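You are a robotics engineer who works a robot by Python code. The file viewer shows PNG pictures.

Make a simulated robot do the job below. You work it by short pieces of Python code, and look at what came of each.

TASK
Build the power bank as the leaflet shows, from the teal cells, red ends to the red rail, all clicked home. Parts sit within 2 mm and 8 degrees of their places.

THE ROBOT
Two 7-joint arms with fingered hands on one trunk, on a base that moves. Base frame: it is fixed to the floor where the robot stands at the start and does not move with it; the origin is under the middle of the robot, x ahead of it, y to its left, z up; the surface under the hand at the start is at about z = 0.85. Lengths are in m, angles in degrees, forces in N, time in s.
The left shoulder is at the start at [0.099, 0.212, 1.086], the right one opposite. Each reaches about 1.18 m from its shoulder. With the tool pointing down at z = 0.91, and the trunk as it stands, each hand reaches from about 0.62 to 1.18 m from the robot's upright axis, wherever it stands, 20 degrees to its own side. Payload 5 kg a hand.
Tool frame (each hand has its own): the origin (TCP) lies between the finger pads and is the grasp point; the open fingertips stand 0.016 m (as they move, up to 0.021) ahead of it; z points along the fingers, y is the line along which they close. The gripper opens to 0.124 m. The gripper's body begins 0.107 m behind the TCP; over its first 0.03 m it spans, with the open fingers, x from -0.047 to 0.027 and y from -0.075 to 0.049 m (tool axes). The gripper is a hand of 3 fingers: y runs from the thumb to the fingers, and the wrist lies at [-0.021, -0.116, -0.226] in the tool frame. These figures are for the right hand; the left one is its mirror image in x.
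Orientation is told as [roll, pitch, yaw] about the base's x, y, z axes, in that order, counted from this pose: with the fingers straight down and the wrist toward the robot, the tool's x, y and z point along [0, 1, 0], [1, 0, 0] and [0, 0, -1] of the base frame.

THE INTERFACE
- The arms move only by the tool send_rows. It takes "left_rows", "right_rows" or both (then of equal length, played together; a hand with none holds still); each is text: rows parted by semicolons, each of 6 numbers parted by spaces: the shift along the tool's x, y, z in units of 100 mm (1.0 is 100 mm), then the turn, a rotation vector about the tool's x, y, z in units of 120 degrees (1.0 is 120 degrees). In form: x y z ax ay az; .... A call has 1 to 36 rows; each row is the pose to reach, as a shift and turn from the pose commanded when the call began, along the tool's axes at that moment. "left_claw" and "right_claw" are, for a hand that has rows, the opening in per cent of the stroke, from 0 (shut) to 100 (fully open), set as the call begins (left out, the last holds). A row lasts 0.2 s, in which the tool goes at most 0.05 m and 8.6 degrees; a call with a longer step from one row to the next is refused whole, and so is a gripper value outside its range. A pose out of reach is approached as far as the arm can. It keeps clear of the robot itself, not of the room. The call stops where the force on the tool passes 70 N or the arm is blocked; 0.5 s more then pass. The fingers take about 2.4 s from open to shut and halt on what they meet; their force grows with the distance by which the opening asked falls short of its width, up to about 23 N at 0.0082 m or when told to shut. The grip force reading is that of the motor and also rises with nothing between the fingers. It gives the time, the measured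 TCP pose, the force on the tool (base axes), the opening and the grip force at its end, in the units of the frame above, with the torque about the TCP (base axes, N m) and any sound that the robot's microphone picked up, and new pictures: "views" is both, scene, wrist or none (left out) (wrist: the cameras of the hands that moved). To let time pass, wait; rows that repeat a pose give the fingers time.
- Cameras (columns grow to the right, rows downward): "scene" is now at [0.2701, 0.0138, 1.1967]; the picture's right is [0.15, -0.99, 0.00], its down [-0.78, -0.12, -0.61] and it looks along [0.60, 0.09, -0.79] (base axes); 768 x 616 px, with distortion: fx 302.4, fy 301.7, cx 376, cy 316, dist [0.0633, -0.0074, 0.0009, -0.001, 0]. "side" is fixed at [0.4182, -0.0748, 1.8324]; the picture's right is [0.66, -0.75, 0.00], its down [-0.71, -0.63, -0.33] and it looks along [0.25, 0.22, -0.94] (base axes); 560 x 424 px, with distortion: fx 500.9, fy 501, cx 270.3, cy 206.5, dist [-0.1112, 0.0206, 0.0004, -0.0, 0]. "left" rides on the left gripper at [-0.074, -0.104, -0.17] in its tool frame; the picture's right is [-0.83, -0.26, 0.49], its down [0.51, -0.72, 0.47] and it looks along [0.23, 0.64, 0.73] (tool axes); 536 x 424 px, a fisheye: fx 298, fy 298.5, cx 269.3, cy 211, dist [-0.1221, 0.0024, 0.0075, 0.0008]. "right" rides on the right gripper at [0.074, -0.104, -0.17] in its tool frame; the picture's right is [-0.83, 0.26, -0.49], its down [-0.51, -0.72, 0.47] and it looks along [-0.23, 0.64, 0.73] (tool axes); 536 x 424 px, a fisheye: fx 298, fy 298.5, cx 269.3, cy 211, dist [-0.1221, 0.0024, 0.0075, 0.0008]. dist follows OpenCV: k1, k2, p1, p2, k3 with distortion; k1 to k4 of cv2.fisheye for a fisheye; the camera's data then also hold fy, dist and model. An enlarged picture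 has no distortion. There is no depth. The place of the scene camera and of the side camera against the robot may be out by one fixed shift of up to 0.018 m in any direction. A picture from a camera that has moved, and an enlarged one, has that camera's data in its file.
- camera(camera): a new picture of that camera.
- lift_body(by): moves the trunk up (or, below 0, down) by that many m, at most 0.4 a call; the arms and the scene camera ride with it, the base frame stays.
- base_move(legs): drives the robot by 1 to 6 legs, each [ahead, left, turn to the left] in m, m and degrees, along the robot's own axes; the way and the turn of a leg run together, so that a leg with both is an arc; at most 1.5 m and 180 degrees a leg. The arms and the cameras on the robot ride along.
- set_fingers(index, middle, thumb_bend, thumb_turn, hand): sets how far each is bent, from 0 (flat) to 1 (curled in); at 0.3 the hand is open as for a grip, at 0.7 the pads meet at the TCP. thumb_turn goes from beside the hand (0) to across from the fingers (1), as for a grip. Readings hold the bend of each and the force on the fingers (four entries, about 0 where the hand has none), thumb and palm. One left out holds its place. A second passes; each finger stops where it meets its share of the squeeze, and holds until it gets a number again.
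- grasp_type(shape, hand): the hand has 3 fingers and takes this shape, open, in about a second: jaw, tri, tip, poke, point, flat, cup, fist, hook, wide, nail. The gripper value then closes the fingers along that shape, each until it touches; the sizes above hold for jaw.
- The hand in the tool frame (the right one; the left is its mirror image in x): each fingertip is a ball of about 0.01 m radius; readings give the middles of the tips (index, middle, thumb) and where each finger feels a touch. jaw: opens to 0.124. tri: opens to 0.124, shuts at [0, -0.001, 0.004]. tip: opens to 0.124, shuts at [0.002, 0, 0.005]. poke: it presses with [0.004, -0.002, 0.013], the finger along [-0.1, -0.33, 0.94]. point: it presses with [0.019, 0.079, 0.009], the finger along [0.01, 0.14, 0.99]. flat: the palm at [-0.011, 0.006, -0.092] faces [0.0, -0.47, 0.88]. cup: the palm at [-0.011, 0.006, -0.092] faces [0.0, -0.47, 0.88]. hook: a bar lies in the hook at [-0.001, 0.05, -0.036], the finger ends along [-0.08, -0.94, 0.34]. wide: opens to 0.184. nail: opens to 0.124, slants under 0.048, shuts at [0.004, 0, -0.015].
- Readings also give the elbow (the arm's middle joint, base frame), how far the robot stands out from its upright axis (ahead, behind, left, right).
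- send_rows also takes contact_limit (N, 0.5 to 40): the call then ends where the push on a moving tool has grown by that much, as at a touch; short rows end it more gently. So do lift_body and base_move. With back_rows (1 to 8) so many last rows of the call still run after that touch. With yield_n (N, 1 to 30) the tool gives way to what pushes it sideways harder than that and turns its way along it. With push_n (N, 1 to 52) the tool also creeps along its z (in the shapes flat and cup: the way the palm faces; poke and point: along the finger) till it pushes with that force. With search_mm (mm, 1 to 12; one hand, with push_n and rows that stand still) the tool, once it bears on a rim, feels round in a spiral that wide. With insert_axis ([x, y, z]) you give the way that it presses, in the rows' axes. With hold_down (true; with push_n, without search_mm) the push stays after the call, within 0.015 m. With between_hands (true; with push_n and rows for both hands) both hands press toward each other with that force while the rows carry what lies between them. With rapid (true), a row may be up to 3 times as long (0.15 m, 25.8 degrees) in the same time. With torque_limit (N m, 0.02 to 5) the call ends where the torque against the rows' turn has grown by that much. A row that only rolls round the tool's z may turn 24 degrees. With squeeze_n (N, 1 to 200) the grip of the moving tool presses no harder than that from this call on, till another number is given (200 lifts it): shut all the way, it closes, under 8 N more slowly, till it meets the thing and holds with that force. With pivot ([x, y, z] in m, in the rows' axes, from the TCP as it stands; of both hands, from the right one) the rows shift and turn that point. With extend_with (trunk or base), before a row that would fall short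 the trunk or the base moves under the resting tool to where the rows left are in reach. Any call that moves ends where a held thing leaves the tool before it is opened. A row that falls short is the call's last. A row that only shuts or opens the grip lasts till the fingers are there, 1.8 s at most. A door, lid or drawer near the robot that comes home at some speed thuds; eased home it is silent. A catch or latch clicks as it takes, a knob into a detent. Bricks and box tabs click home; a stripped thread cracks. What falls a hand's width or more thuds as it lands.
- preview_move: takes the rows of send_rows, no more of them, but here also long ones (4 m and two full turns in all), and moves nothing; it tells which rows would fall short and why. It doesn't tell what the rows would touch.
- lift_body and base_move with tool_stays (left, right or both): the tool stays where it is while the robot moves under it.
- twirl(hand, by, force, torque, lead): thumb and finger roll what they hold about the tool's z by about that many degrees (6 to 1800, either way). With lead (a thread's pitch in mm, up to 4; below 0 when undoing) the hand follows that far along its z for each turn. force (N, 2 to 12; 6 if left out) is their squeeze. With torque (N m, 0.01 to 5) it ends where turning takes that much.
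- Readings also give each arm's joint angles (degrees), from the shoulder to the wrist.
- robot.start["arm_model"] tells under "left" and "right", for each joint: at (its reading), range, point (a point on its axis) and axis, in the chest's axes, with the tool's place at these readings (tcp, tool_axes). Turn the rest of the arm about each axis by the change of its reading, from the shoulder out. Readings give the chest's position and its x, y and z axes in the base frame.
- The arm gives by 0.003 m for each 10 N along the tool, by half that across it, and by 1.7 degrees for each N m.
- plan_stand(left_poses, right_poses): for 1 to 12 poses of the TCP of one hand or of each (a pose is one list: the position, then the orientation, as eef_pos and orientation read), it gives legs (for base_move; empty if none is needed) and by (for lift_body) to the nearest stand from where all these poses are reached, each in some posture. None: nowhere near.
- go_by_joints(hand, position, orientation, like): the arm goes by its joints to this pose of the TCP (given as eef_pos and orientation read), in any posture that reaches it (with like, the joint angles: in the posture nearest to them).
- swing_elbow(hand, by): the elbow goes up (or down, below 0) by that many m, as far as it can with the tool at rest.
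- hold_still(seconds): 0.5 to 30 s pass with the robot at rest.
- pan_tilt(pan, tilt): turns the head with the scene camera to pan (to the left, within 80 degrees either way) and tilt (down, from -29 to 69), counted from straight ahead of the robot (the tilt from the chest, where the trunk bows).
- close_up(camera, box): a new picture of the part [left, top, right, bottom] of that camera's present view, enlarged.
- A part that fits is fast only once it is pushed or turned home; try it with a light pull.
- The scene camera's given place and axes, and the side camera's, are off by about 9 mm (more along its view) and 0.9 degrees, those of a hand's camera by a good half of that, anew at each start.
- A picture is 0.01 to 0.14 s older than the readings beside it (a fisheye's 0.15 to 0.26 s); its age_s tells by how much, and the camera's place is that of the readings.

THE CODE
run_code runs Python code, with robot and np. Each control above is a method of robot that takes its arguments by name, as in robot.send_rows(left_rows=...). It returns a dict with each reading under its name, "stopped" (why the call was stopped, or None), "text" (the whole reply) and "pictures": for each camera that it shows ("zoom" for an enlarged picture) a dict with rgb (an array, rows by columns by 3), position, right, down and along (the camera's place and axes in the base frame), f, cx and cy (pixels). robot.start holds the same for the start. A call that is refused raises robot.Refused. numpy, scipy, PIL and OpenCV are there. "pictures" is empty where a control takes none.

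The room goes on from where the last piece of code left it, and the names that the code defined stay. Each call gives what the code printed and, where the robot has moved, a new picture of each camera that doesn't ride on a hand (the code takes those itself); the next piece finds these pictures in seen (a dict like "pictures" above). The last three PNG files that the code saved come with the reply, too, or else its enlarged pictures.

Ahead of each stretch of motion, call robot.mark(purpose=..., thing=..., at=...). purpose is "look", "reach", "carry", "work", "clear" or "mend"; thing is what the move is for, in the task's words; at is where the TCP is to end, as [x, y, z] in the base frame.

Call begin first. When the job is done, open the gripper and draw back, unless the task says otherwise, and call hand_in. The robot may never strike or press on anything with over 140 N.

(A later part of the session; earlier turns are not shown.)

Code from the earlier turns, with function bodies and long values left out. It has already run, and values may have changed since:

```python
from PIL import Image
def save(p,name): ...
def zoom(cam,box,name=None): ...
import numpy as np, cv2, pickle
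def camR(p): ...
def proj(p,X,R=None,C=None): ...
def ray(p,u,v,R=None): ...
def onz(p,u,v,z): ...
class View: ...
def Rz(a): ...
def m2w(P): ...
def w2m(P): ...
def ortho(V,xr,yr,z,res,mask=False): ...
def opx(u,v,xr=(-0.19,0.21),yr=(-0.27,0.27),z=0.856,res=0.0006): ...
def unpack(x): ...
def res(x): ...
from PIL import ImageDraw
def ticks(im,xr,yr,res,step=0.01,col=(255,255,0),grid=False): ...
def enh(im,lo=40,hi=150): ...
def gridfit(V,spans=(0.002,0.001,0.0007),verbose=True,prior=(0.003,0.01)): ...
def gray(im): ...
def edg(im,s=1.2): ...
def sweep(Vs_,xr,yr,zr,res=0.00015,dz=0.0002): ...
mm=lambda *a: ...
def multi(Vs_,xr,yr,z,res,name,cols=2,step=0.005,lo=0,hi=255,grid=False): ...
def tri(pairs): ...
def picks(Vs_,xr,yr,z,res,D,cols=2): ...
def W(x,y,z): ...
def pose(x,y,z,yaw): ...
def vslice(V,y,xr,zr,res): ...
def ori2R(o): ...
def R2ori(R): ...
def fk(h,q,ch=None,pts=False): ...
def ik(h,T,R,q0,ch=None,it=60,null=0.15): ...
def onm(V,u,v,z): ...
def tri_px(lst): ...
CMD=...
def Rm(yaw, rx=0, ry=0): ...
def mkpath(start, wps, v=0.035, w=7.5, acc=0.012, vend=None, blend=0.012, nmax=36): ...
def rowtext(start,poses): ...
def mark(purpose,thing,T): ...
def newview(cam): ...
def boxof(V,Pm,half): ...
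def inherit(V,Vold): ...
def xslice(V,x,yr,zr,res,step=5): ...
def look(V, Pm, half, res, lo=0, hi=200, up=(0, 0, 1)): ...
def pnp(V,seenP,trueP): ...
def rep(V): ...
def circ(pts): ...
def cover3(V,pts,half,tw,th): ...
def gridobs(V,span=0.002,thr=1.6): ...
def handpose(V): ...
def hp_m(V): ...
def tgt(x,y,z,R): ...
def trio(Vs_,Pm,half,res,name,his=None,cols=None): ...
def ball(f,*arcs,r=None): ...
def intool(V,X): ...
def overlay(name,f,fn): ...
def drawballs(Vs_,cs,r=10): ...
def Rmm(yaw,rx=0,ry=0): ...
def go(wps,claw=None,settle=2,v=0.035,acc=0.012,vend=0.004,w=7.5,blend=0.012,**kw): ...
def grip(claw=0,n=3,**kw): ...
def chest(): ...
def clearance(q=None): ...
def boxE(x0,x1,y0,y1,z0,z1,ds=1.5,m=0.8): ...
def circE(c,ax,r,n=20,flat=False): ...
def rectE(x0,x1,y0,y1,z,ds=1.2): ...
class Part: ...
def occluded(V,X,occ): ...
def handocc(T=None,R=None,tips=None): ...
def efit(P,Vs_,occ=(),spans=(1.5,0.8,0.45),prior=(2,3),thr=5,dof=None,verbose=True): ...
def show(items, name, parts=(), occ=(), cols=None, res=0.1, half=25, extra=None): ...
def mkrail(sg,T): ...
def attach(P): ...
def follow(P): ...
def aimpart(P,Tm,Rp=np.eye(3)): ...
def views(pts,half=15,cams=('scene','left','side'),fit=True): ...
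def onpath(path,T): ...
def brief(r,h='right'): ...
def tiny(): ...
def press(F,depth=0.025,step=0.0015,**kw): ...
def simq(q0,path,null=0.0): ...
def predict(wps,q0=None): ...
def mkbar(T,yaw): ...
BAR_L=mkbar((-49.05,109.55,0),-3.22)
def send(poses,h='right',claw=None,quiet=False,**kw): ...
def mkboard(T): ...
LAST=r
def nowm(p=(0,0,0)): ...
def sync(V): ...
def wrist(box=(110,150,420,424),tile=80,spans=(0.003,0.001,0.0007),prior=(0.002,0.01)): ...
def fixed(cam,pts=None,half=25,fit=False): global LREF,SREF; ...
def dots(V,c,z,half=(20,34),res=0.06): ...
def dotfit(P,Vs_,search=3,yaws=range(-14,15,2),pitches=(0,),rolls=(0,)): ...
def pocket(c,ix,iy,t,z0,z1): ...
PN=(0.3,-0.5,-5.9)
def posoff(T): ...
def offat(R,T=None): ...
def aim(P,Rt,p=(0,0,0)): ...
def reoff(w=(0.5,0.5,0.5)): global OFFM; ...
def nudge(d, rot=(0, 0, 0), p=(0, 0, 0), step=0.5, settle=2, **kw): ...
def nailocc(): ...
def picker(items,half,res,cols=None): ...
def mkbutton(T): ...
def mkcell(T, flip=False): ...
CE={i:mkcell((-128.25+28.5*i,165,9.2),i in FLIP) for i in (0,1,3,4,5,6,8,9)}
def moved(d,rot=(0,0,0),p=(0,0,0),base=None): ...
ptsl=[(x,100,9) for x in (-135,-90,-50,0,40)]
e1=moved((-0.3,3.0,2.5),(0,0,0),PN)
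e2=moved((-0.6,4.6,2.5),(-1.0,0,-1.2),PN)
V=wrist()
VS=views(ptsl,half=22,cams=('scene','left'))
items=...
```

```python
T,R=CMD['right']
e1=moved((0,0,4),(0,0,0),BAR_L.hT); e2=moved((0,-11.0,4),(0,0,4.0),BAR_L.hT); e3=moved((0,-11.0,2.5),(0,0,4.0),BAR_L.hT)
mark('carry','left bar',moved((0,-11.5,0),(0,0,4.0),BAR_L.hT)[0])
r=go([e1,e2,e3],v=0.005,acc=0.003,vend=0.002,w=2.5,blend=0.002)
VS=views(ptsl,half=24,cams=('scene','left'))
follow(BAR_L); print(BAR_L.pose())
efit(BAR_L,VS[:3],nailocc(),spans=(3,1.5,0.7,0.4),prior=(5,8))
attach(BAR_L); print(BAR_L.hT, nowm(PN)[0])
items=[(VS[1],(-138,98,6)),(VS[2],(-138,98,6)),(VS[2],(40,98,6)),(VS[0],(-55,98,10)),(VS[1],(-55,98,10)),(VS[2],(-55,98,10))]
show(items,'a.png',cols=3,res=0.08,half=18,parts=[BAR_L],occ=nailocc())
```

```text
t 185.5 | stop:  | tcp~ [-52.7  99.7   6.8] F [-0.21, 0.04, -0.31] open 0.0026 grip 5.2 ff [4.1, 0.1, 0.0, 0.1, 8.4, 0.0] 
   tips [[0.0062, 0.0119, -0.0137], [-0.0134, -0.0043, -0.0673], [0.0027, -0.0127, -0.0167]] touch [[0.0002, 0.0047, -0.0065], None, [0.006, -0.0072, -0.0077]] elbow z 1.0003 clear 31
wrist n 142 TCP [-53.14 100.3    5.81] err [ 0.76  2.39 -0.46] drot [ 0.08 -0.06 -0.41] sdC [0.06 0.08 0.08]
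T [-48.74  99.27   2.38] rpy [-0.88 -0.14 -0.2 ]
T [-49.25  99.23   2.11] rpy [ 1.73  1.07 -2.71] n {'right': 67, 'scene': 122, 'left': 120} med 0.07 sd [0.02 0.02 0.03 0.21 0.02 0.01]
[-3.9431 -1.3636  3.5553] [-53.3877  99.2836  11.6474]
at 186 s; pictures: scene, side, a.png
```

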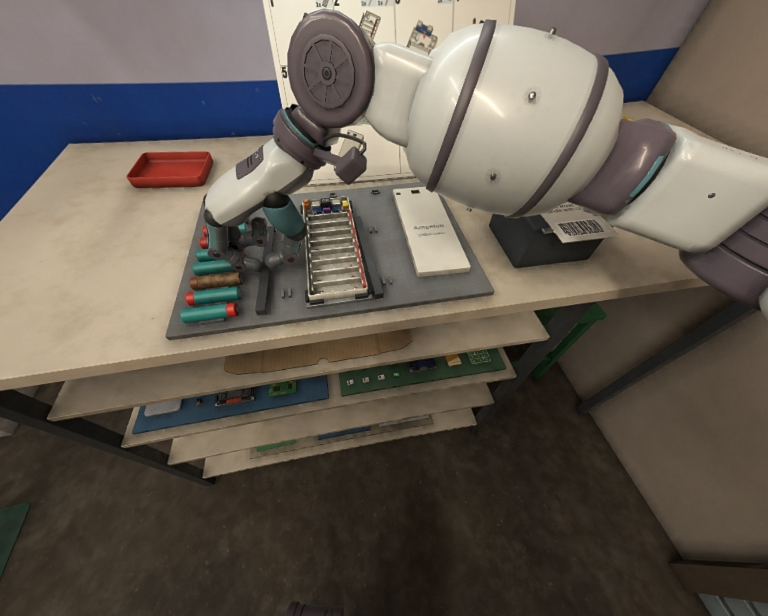

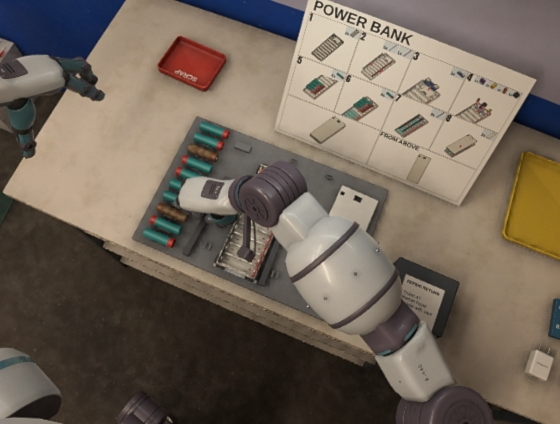

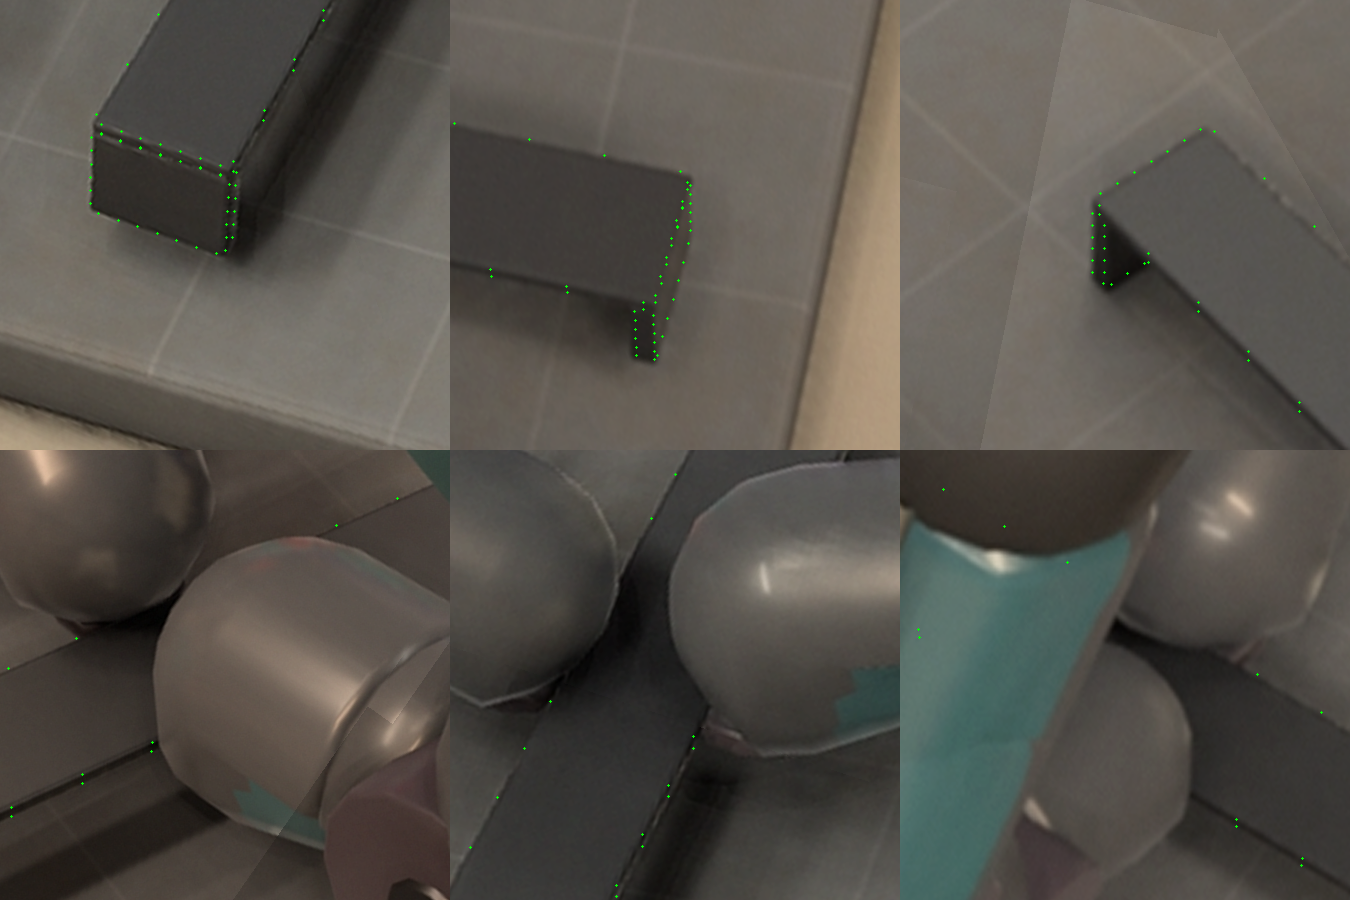

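```python
e1=moved((0,-1.2,0.6),(0,-0.6,2.8),BAR_L.hT); e2=moved((0,-1.2,-1.8),(0,-0.6,2.8),BAR_L.hT)
r=go([e1,e2],v=0.002,acc=0.002,vend=0.0015,w=1.6,blend=0.001,settle=1)
VS=views(ptsl,half=24,cams=('scene','left'))
follow(BAR_L); print(BAR_L.pose())
efit(BAR_L,VS[:3],nailocc(),spans=(3,1.5,0.7,0.4),prior=(5,8))
tiny()
```

```text
t 186.6 | stop:  | tcp~ [-52.9  98.    3.4] F [0.6, -0.6, 1.3] open 0.0028 grip 4.9 ff [4.8, 0.1, 0.0, 0.0, 11.3, 0.0] 
   tips [[0.0062, 0.0119, -0.0137], [-0.0134, -0.0043, -0.0673], [0.0027, -0.0127, -0.0167]] touch [[0.0, 0.0051, -0.0062], None, [0.0067, -0.0075, -0.0068]] elbow z 0.9942 clear 27
wrist n 134 TCP [-53.71  98.59   3.77] err [ 0.26  2.1  -0.66] drot [ 0.35 -0.06 -0.35] sdC [0.06 0.09 0.08]
T [-49.73  97.74   0.1 ] rpy [2.02 0.46 0.16]
T [-49.68  97.6    0.23] rpy [ 1.18  0.01 -0.19] n {'right': 62, 'scene': 131, 'left': 120} med 0.07 sd [0.02 0.01 0.03 0.21 0.02 0.01]
at 187 s; pictures: scene, side
```

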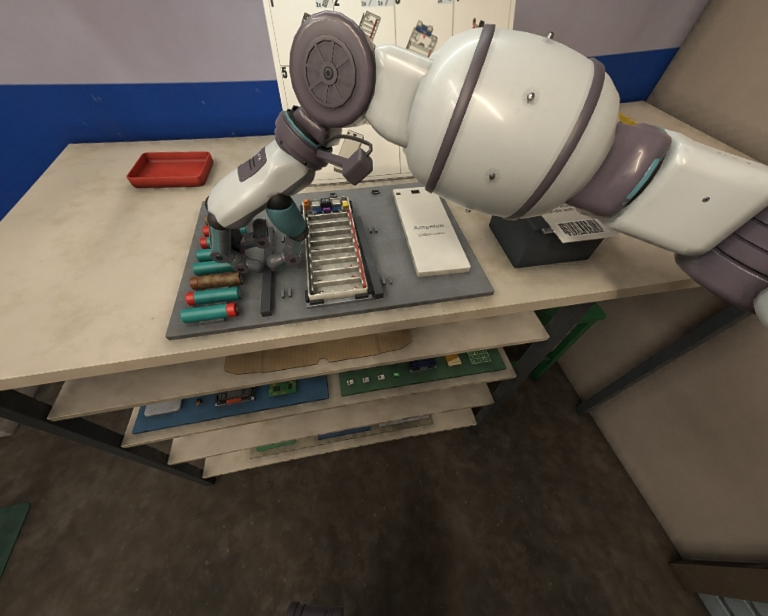

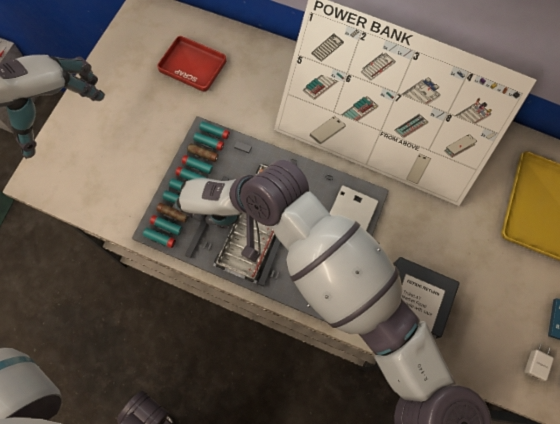

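```python
reoff((0.3,0.3,0.3))
T,R=CMD['right']
mark('clear','left bar',T+[0,0,0.03])
p=[(T+[0,0,z/1000],R) for z in (0,0.5,4,11,21,32)]
PK=np.array([2.0,-0.7,4.0]); Rc=Rmm(90,1.5)
c0=CE[0].T
wps=[aim((-80,125,48),Rc,PK),aim((c0[0],c0[1],44),Rc,PK),aim((c0[0],c0[1],30),Rc,PK)]
r=send(p,claw=9,quiet=True)
predict(wps)
mark('reach','teal cell',aim((c0[0],c0[1],15),Rc,PK)[0])
r=go(wps,claw=56,v=0.02,acc=0.012)
pe=[(c0[0],125,25),(c0[0],165,15),(c0[0],205,25)]
VS=views(pe+ptsl,half=26)
print(nowm(PK)[0])
show([(V,p) for p in (pe[0],pe[2]) for V in VS],'a.png',cols=4,res=0.12,half=23)
```

```text
pred q [120.  11. -79. 111.  95. -63. -11.] elbow z 1.044 min clear 68 min margin 33 err 0.0000
t 191.4 | stop:  | tcp~ [-124.6  167.    34.7] F [-0.18, 0.31, -0.06] open 0.0704 grip 0.1 ff [0.1, 0.0, 0.0, 0.1, 0.1, 0.1] 
   tips [[0.0, 0.0434, 0.0033], [-0.0132, -0.0042, -0.0569], [-0.002, -0.0457, 0.0025]] touch None elbow z 1.0356 clear 68
wrist n 147 TCP [-125.62  168.37   33.22] err [ 0.45  2.45 -0.8 ] drot [ 0.36  0.13 -0.29] sdC [0.05 0.07 0.1 ]
[-127.6278  167.8107   29.2044]
at 191 s; pictures: scene, side, a.png
```

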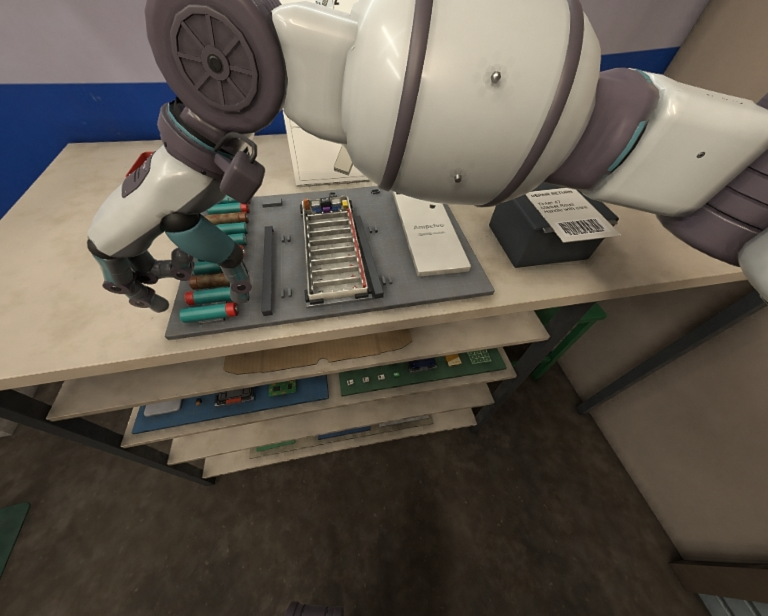

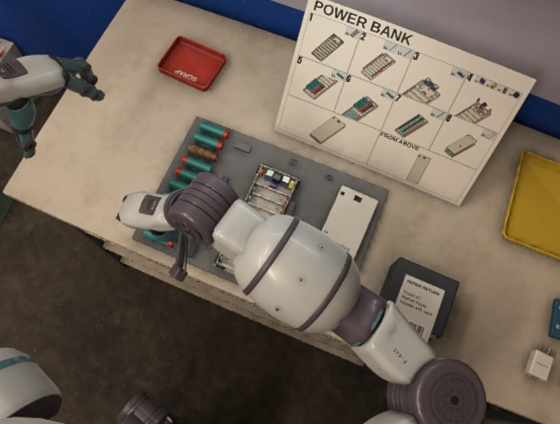

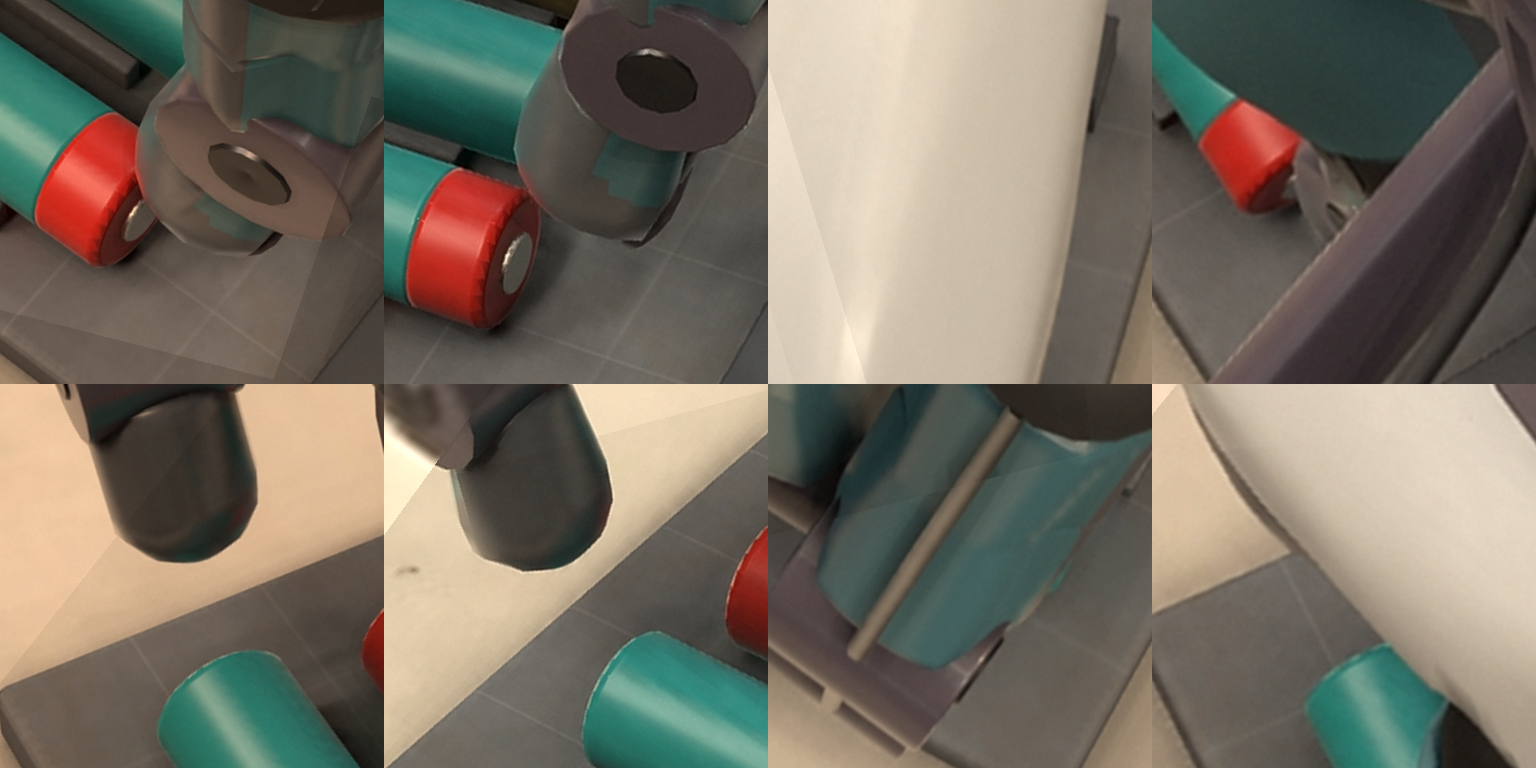

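```python
Tn,Rn=nowm(); tips=np.array(LAST['right_fingertips'])*1000
ti=Tn+Rn@tips[0]; tt=Tn+Rn@tips[2]; print(ti,tt)
items=[(VS[0],ti),(VS[1],ti),(VS[0],tt),(VS[1],tt)]
ims=[]
for (V,P_),r_ in zip(items,(9.9,9.9,11.4,11.4)):
    im,f_,px=look(V,P_,18,0.06,0,170); I=Image.fromarray(im); D=ImageDraw.Draw(I); rr=r_/0.06; D.ellipse([300-rr,300-rr,300+rr,300+rr],outline=(0,255,0)); ims.append(np.array(I))
Image.fromarray(np.vstack([np.hstack(ims[:2]),np.hstack(ims[2:])])).save('a.png')
fp=picker(items,18,0.06,cols=2)
efit(BAR_L,[VS[1],VS[3]],handocc(),spans=(1.5,0.7,0.4),dof=(1,1,0,0,0,1))
```

```text
[-125.4018  211.854    31.3324] [-123.8539  122.7662   29.2324]
T [-49.37  97.11   0.23] rpy [1.18 0.01 0.73] n {'scene': 141, 'side': 54} med 0.09 sd [0.03 0.02 2.   3.   3.   0.02]
at 191 s; pictures: a.png
```

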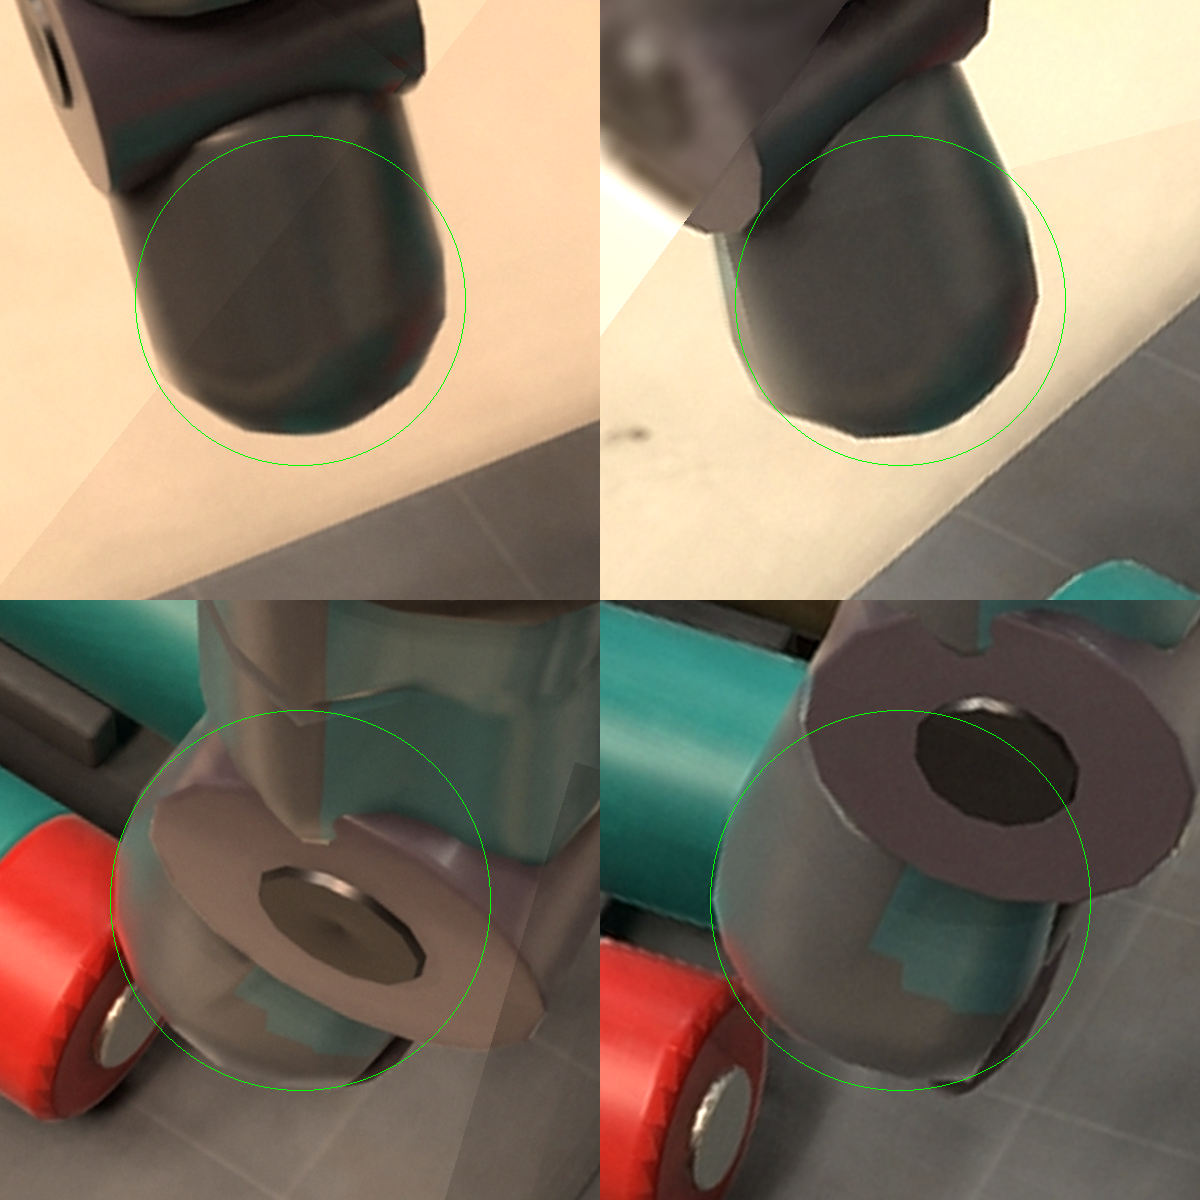

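```python
reoff((0.5,0.8,0.6))
PK=np.array([-1.0,0.3,2.4]); Rc=Rmm(89,0)
wps=[aim((c0[0],c0[1],26),Rc,PK),aim((c0[0],c0[1],14.7),Rc,PK)]
r=go(wps,v=0.005,acc=0.003,vend=0.002,w=2,blend=0.003,contact_limit=3)
pe=[(c0[0],128,14),(c0[0],165,15),(c0[0],202,14)]
VS=views(pe,half=22,cams=('scene',))
print(nowm(PK)[0],c0)
show([(V,p) for p in (pe[0],pe[2]) for V in VS],'a.png',cols=2,res=0.08,half=20)
```

```text
t 193.0 | stop:  | tcp~ [-129.3  165.7   17.6] F [0.01, 0.31, -0.32] open 0.0704 grip 0.0 ff [0.0, 0.1, 0.1, 0.0, 0.0, 0.0] 
   tips [[0.0, 0.0434, 0.0033], [-0.0132, -0.0042, -0.0569], [-0.002, -0.0457, 0.0025]] touch None elbow z 1.0343 clear 67
wrist n 144 TCP [-128.51  165.89   17.47] err [0.56 0.84 0.37] drot [ 0.07 -0.05 -0.31] sdC [0.05 0.07 0.09]
[-127.5011  166.1689   15.0703] [-128.067   165.3245    9.2451]
at 193 s; pictures: scene, side, a.png
```

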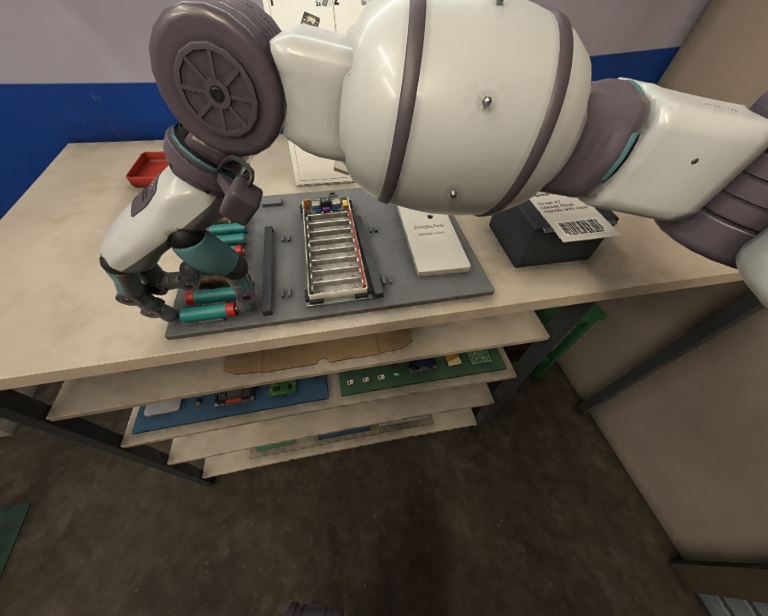

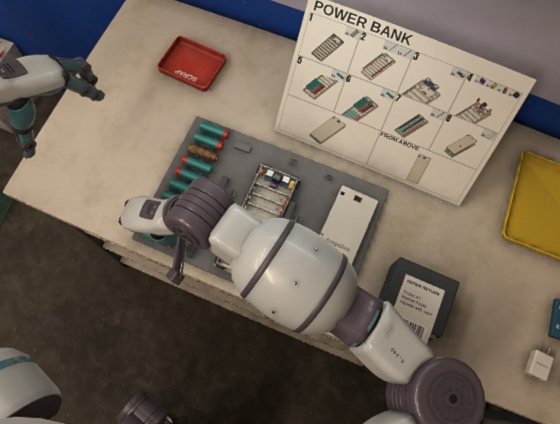

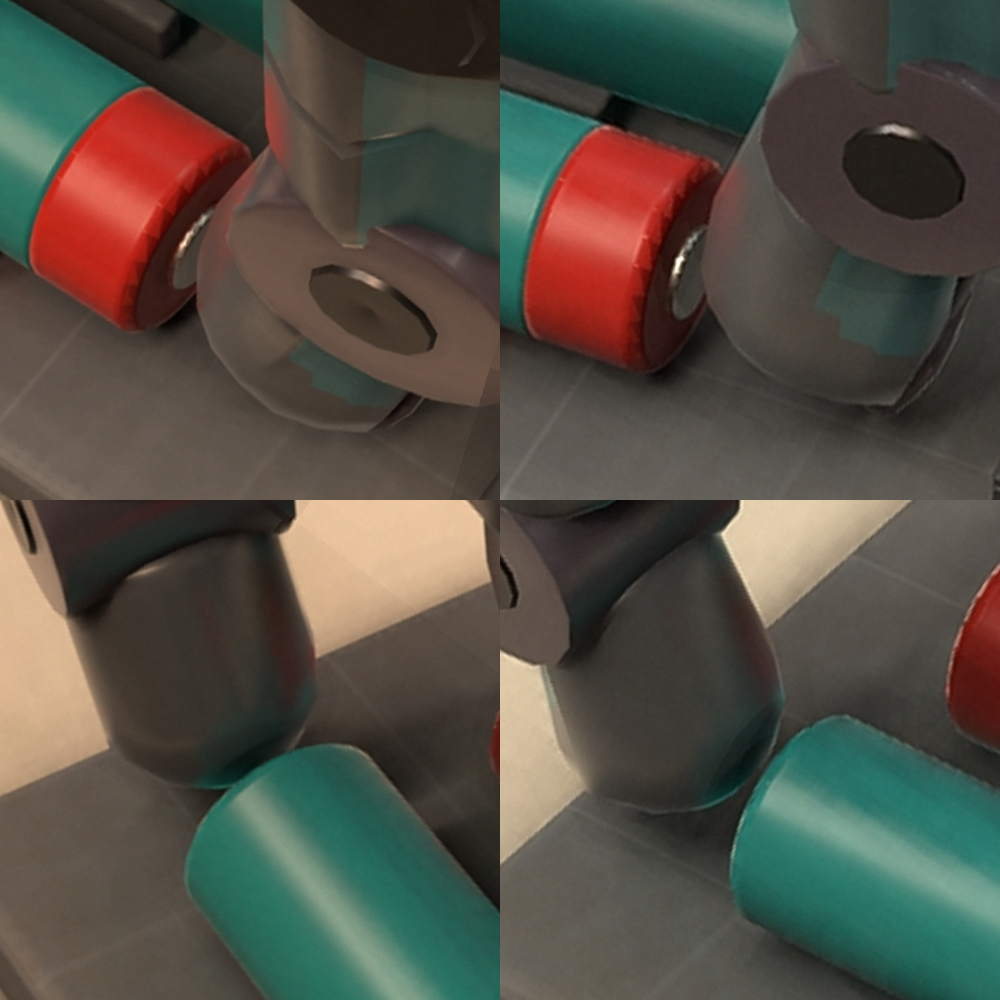

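```python
r=grip(0,n=3,squeeze_n=8)
VS=views(pe,half=22,cams=('scene',))
C0=CE[0]
efit(C0,VS,handocc(),spans=(1.5,0.8,0.4),dof=(1,1,1,1,0,1))
attach(C0); print(C0.hT,nowm(PK)[0])
show([(V,p) for p in (pe[0],pe[2]) for V in VS],'a.png',cols=2,res=0.08,half=20,parts=[C0],occ=handocc())
pr=[(x,y,20) for x in (-116,-94) for y in (-34,34)]
VR=[fixed(cm,pr,18,fit=(cm!='side')) for cm in ('scene','left','side')]
show([(V,p) for p in (pr[1],pr[0]) for V in VR],'b.png',cols=3,res=0.07,half=17)
```

```text
t 194.3 | stop:  | tcp~ [-127.1  164.9   17.8] F [0.27, -0.52, 1.21] open 0.0618 grip 8.0 ff [6.3, 0.0, 0.0, 0.1, 6.8, 0.0] 
   tips [[0.0015, 0.0383, -0.0043], [-0.0125, -0.0043, -0.065], [0.0013, -0.0406, -0.0037]] touch [[0.0006, 0.0332, -0.0002], None, [0.0002, -0.0326, -0.0039]] elbow z 1.0366 clear 66
wrist n 145 TCP [-128.63  165.76   19.  ] err [0.44 0.71 1.9 ] drot [ 0.24 -0.08 -0.31] sdC [0.05 0.07 0.09]
T [-128.52  165.79   11.35] rpy [-3.88  0.02 -0.29] n {'right': 70, 'scene': 76} med 0.03 sd [0.04 0.05 0.06 0.11 3.   0.08]
[-0.1037  0.0029  7.6571] [-127.6216  166.046    16.6058]
at 194 s; pictures: scene, side, a.png, b.png
```

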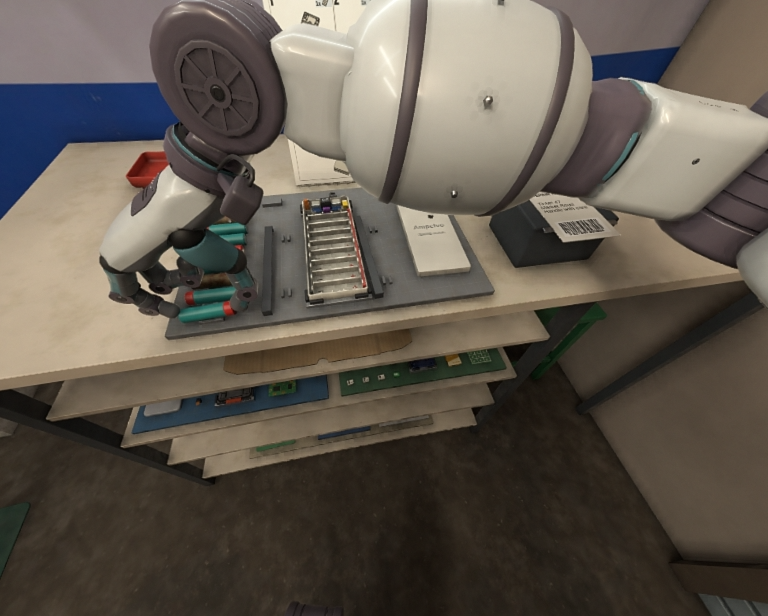

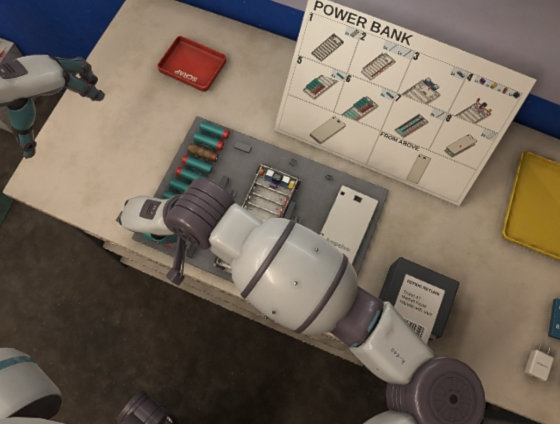

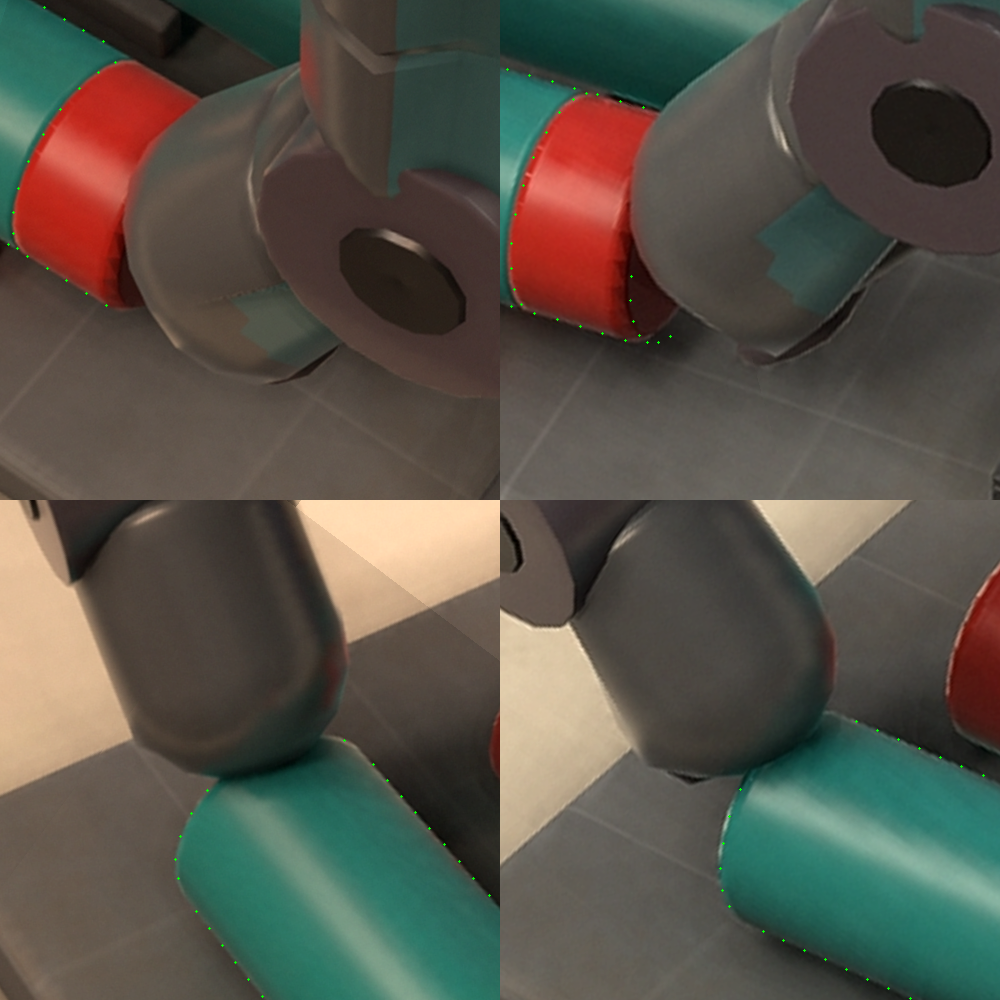

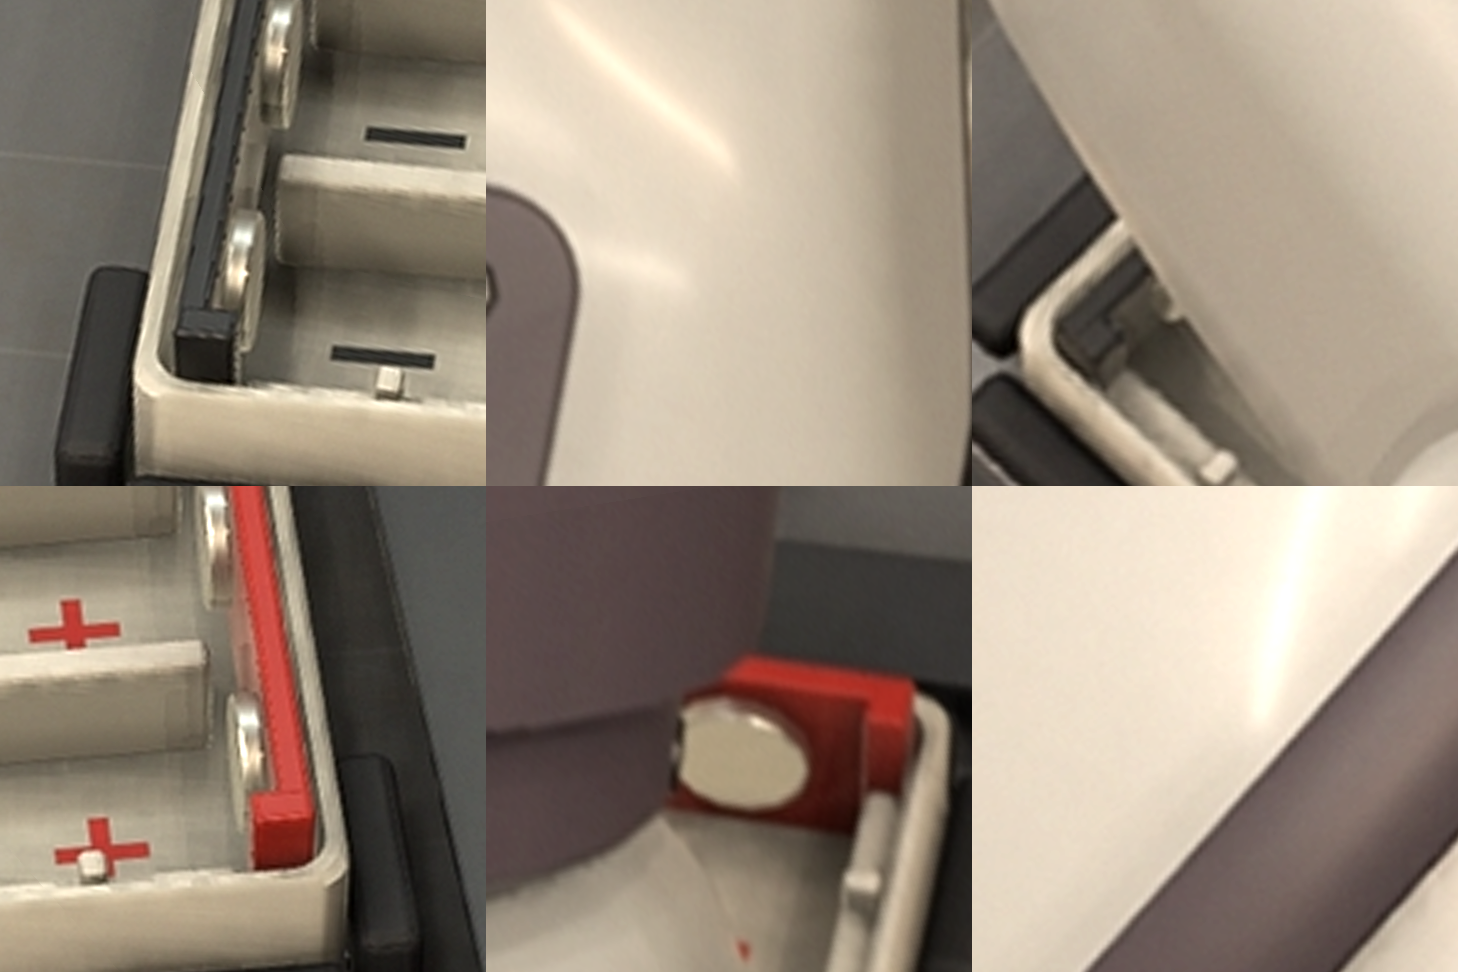

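```python
T,R=CMD['right']
mark('mend','teal cell',T)
p=[(T+[0,0,z/1000],R) for z in (0,0,2,7,12,15)]
r=send(p,claw=57,quiet=True)
LAST=robot.grasp_type(shape='tip',hand='right'); brief(LAST)
r=send([(T+[0,0,0.015],R)]*3+[(T+[0,0,0.013],R)]*2,claw=57)
pe=[(c0[0],125,22),(c0[0],165,15),(c0[0],205,22)]
VS=views(pe,half=24,cams=('scene',))
C0.T=np.array([-128.1,165.4,9.2]); C0.R=np.eye(3)
efit(C0,VS,handocc(),spans=(1.5,0.8,0.4),dof=(1,1,1,1,0,1))
Tn,Rn=nowm(); tips=np.array(LAST['right_fingertips'])*1000
ti=Tn+Rn@tips[0]; tt=Tn+Rn@tips[2]; print(ti,tt,nowm(PK)[0])
def tipsheet(VS,name='a.png'):
    Tn,Rn=nowm(); tips=np.array(LAST['right_fingertips'])*1000
    ti=Tn+Rn@tips[0]; tt=Tn+Rn@tips[2]
    items=[(VS[0],ti),(VS[1],ti),(VS[0],tt),(VS[1],tt)]; ims=[]
    for (V,P_),r_ in zip(items,(9.9,9.9,11.4,11.4)):
        im,f_,px=look(V,P_,20,0.08,0,170); I=Image.fromarray(im); D=ImageDraw.Draw(I); rr=r_/0.08; D.ellipse([250-rr,250-rr,250+rr,250+rr],outline=(0,255,0)); ims.append(np.array(I))
    Image.fromarray(np.vstack([np.hstack(ims[:2]),np.hstack(ims[2:])])).save(name)
tipsheet(VS)
```

```text
t 197.5 | stop:  | tcp~ [-128.9  166.1   30.6] F [-0.1, 0.4, 0.1] open 0.1124 grip 0.1 ff [0.0, 0.0, 0.1, 0.0, 0.1, 0.0] 
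   tips [[-0.0001, 0.0696, 0.003], [-0.013, -0.0044, -0.0579], [0.0006, -0.0718, 0.0024]] touch None elbow z 1.0416 clear 71
t 200.0 | stop:  | tcp~ [-129.4  164.8   30.4] F [0.8, 0.1, -0.3] open 0.0712 grip 0.1 ff [0.0, 0.0, 0.0, 0.0, 0.0, 0.1] 
   tips [[0.0006, 0.0449, 0.0052], [-0.013, -0.0044, -0.0579], [-0.0011, -0.0462, 0.004]] touch None elbow z 1.039 clear 71
wrist n 161 TCP [-129.06  165.73   30.81] err [0.01 0.69 0.71] drot [ 0.06 -0.04 -0.31] sdC [0.04 0.07 0.1 ]
T [-127.93  166.16    9.1 ] rpy [-0.52 -0.   -0.53] n {'right': 92, 'scene': 95} med 0.05 sd [0.04 0.04 0.06 0.09 3.   0.07]
[-128.6301  210.6422   25.6634] [-129.0104  119.5258   26.7626] [-128.0502  166.0142   28.4146]
at 200 s; pictures: scene, side, a.png
```

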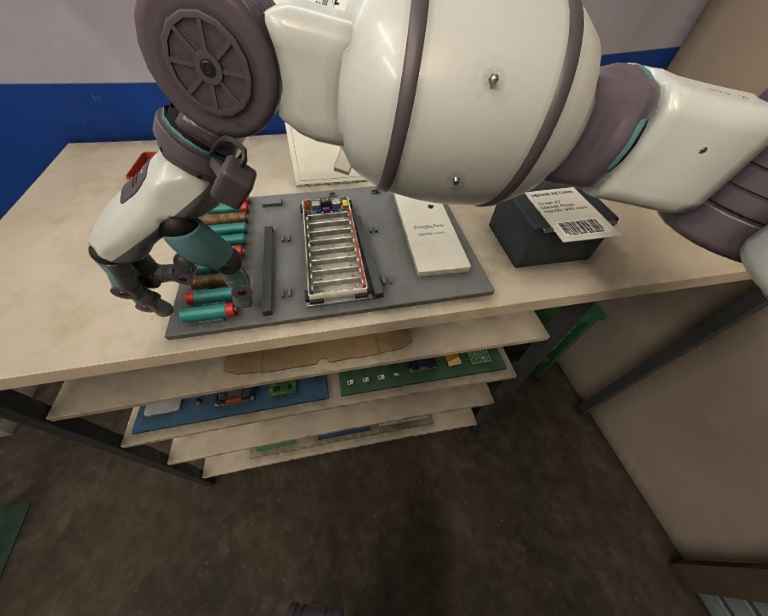

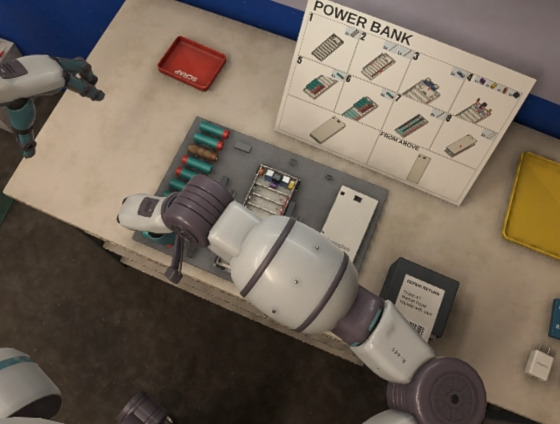

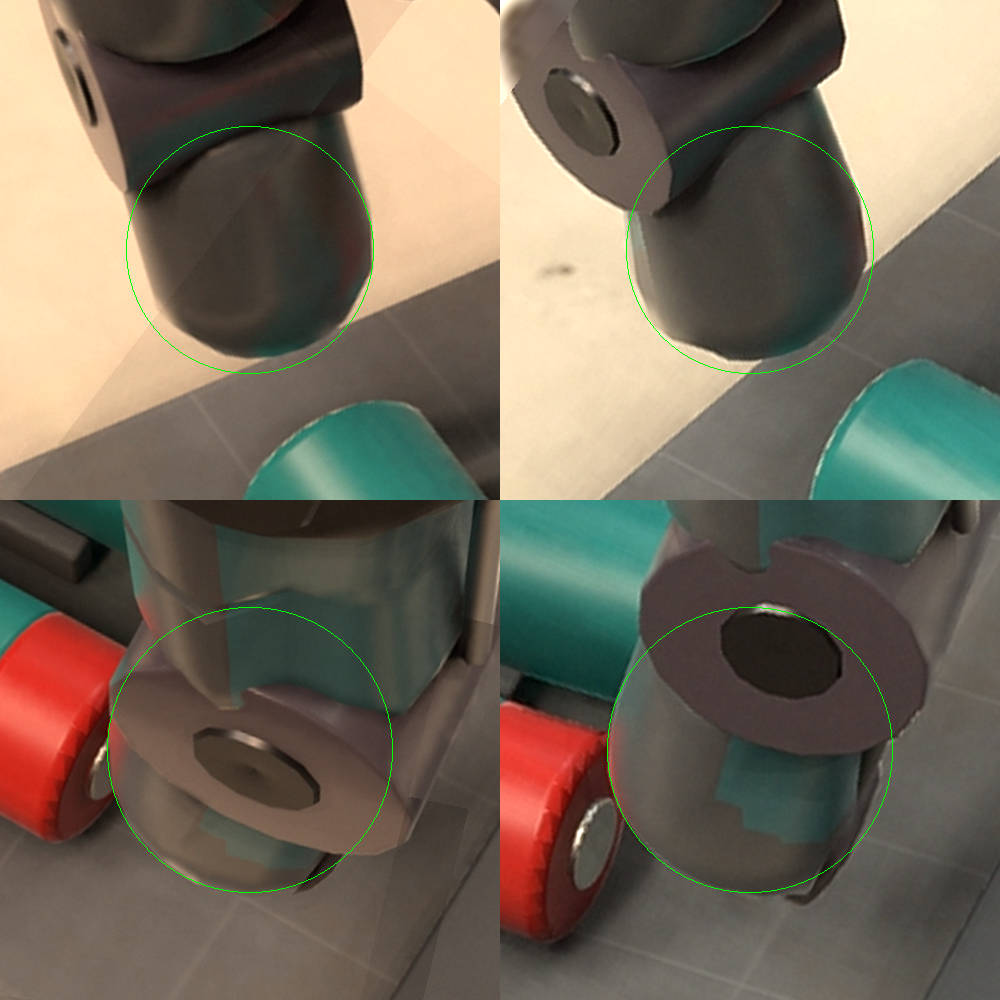

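```python
reoff((0.4,0.6,0.5))
PK=np.array([-0.5,0.3,4.1]); Rc=Rmm(89.3,0.3); c0=C0.T.copy()
mark('reach','teal cell',aim((c0[0],c0[1],14.3),Rc,PK)[0])
r=go([aim((c0[0],c0[1],14.3),Rc,PK)],v=0.005,acc=0.003,vend=0.002,w=2,contact_limit=3,settle=1)
V=wrist(); sync(V); print(nowm(PK)[0],c0)
e=nowm(PK)[0]-np.r_[c0[:2],14.3]
if abs(e[0])<1.5 and abs(e[1])<2 and -2<e[2]<1.2:
    r=grip(0,n=3,squeeze_n=8)
    pe=[(c0[0],128,14),(c0[0],165,15),(c0[0],202,14)]
    VS=views(pe,half=22,cams=('scene',))
    efit(C0,VS,handocc(),spans=(1.5,0.8,0.4),dof=(1,1,1,1,0,1))
    attach(C0); print(C0.hT,nowm(PK)[0])
    show([(V,p) for p in (pe[0],pe[2]) for V in VS],'a.png',cols=2,res=0.08,half=20,parts=[C0],occ=handocc())
```

```text
t 201.2 | stop:  | tcp~ [-127.1  165.1   17.9] F [0.1, 0.4, 0.8] open 0.0712 grip 0.0 ff [0.0, 0.1, 0.1, 0.1, 0.0, 0.0] 
   tips [[0.0006, 0.0449, 0.0052], [-0.013, -0.0044, -0.0579], [-0.0011, -0.0462, 0.004]] touch None elbow z 1.031 clear 63
wrist n 147 TCP [-127.89  166.11   19.43] err [0.54 0.26 1.03] drot [ 0.28 -0.14 -0.58] sdC [0.04 0.07 0.1 ]
[-127.3705  166.4433   15.3329] [-127.927   166.1599    9.0953]
t 202.9 | stop:  | tcp~ [-127.   165.    17.9] F [0.12, 0.02, 0.08] open 0.0597 grip 8.2 ff [7.6, 0.0, 0.0, 0.0, 7.7, 0.0] 
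   tips [[0.0003, 0.0398, 0.0047], [-0.0123, -0.0038, -0.0679], [0.0, -0.0414, 0.0028]] touch [[-0.0003, 0.0314, 0.0049], None, [-0.0001, -0.0335, 0.0038]] elbow z 1.031 clear 63
wrist n 149 TCP [-127.96  166.04   18.57] err [0.47 0.19 0.17] drot [ 0.29 -0.13 -0.11] sdC [0.04 0.06 0.09]
T [-128.11  166.26    9.45] rpy [-0.1   0.   -0.43] n {'right': 73, 'scene': 83} med 0.04 sd [0.04 0.05 0.06 0.13 3.   0.08]
[0.1715 0.1167 9.1133] [-127.4431  166.3785   14.4697]
at 203 s; pictures: scene, side, a.png
```

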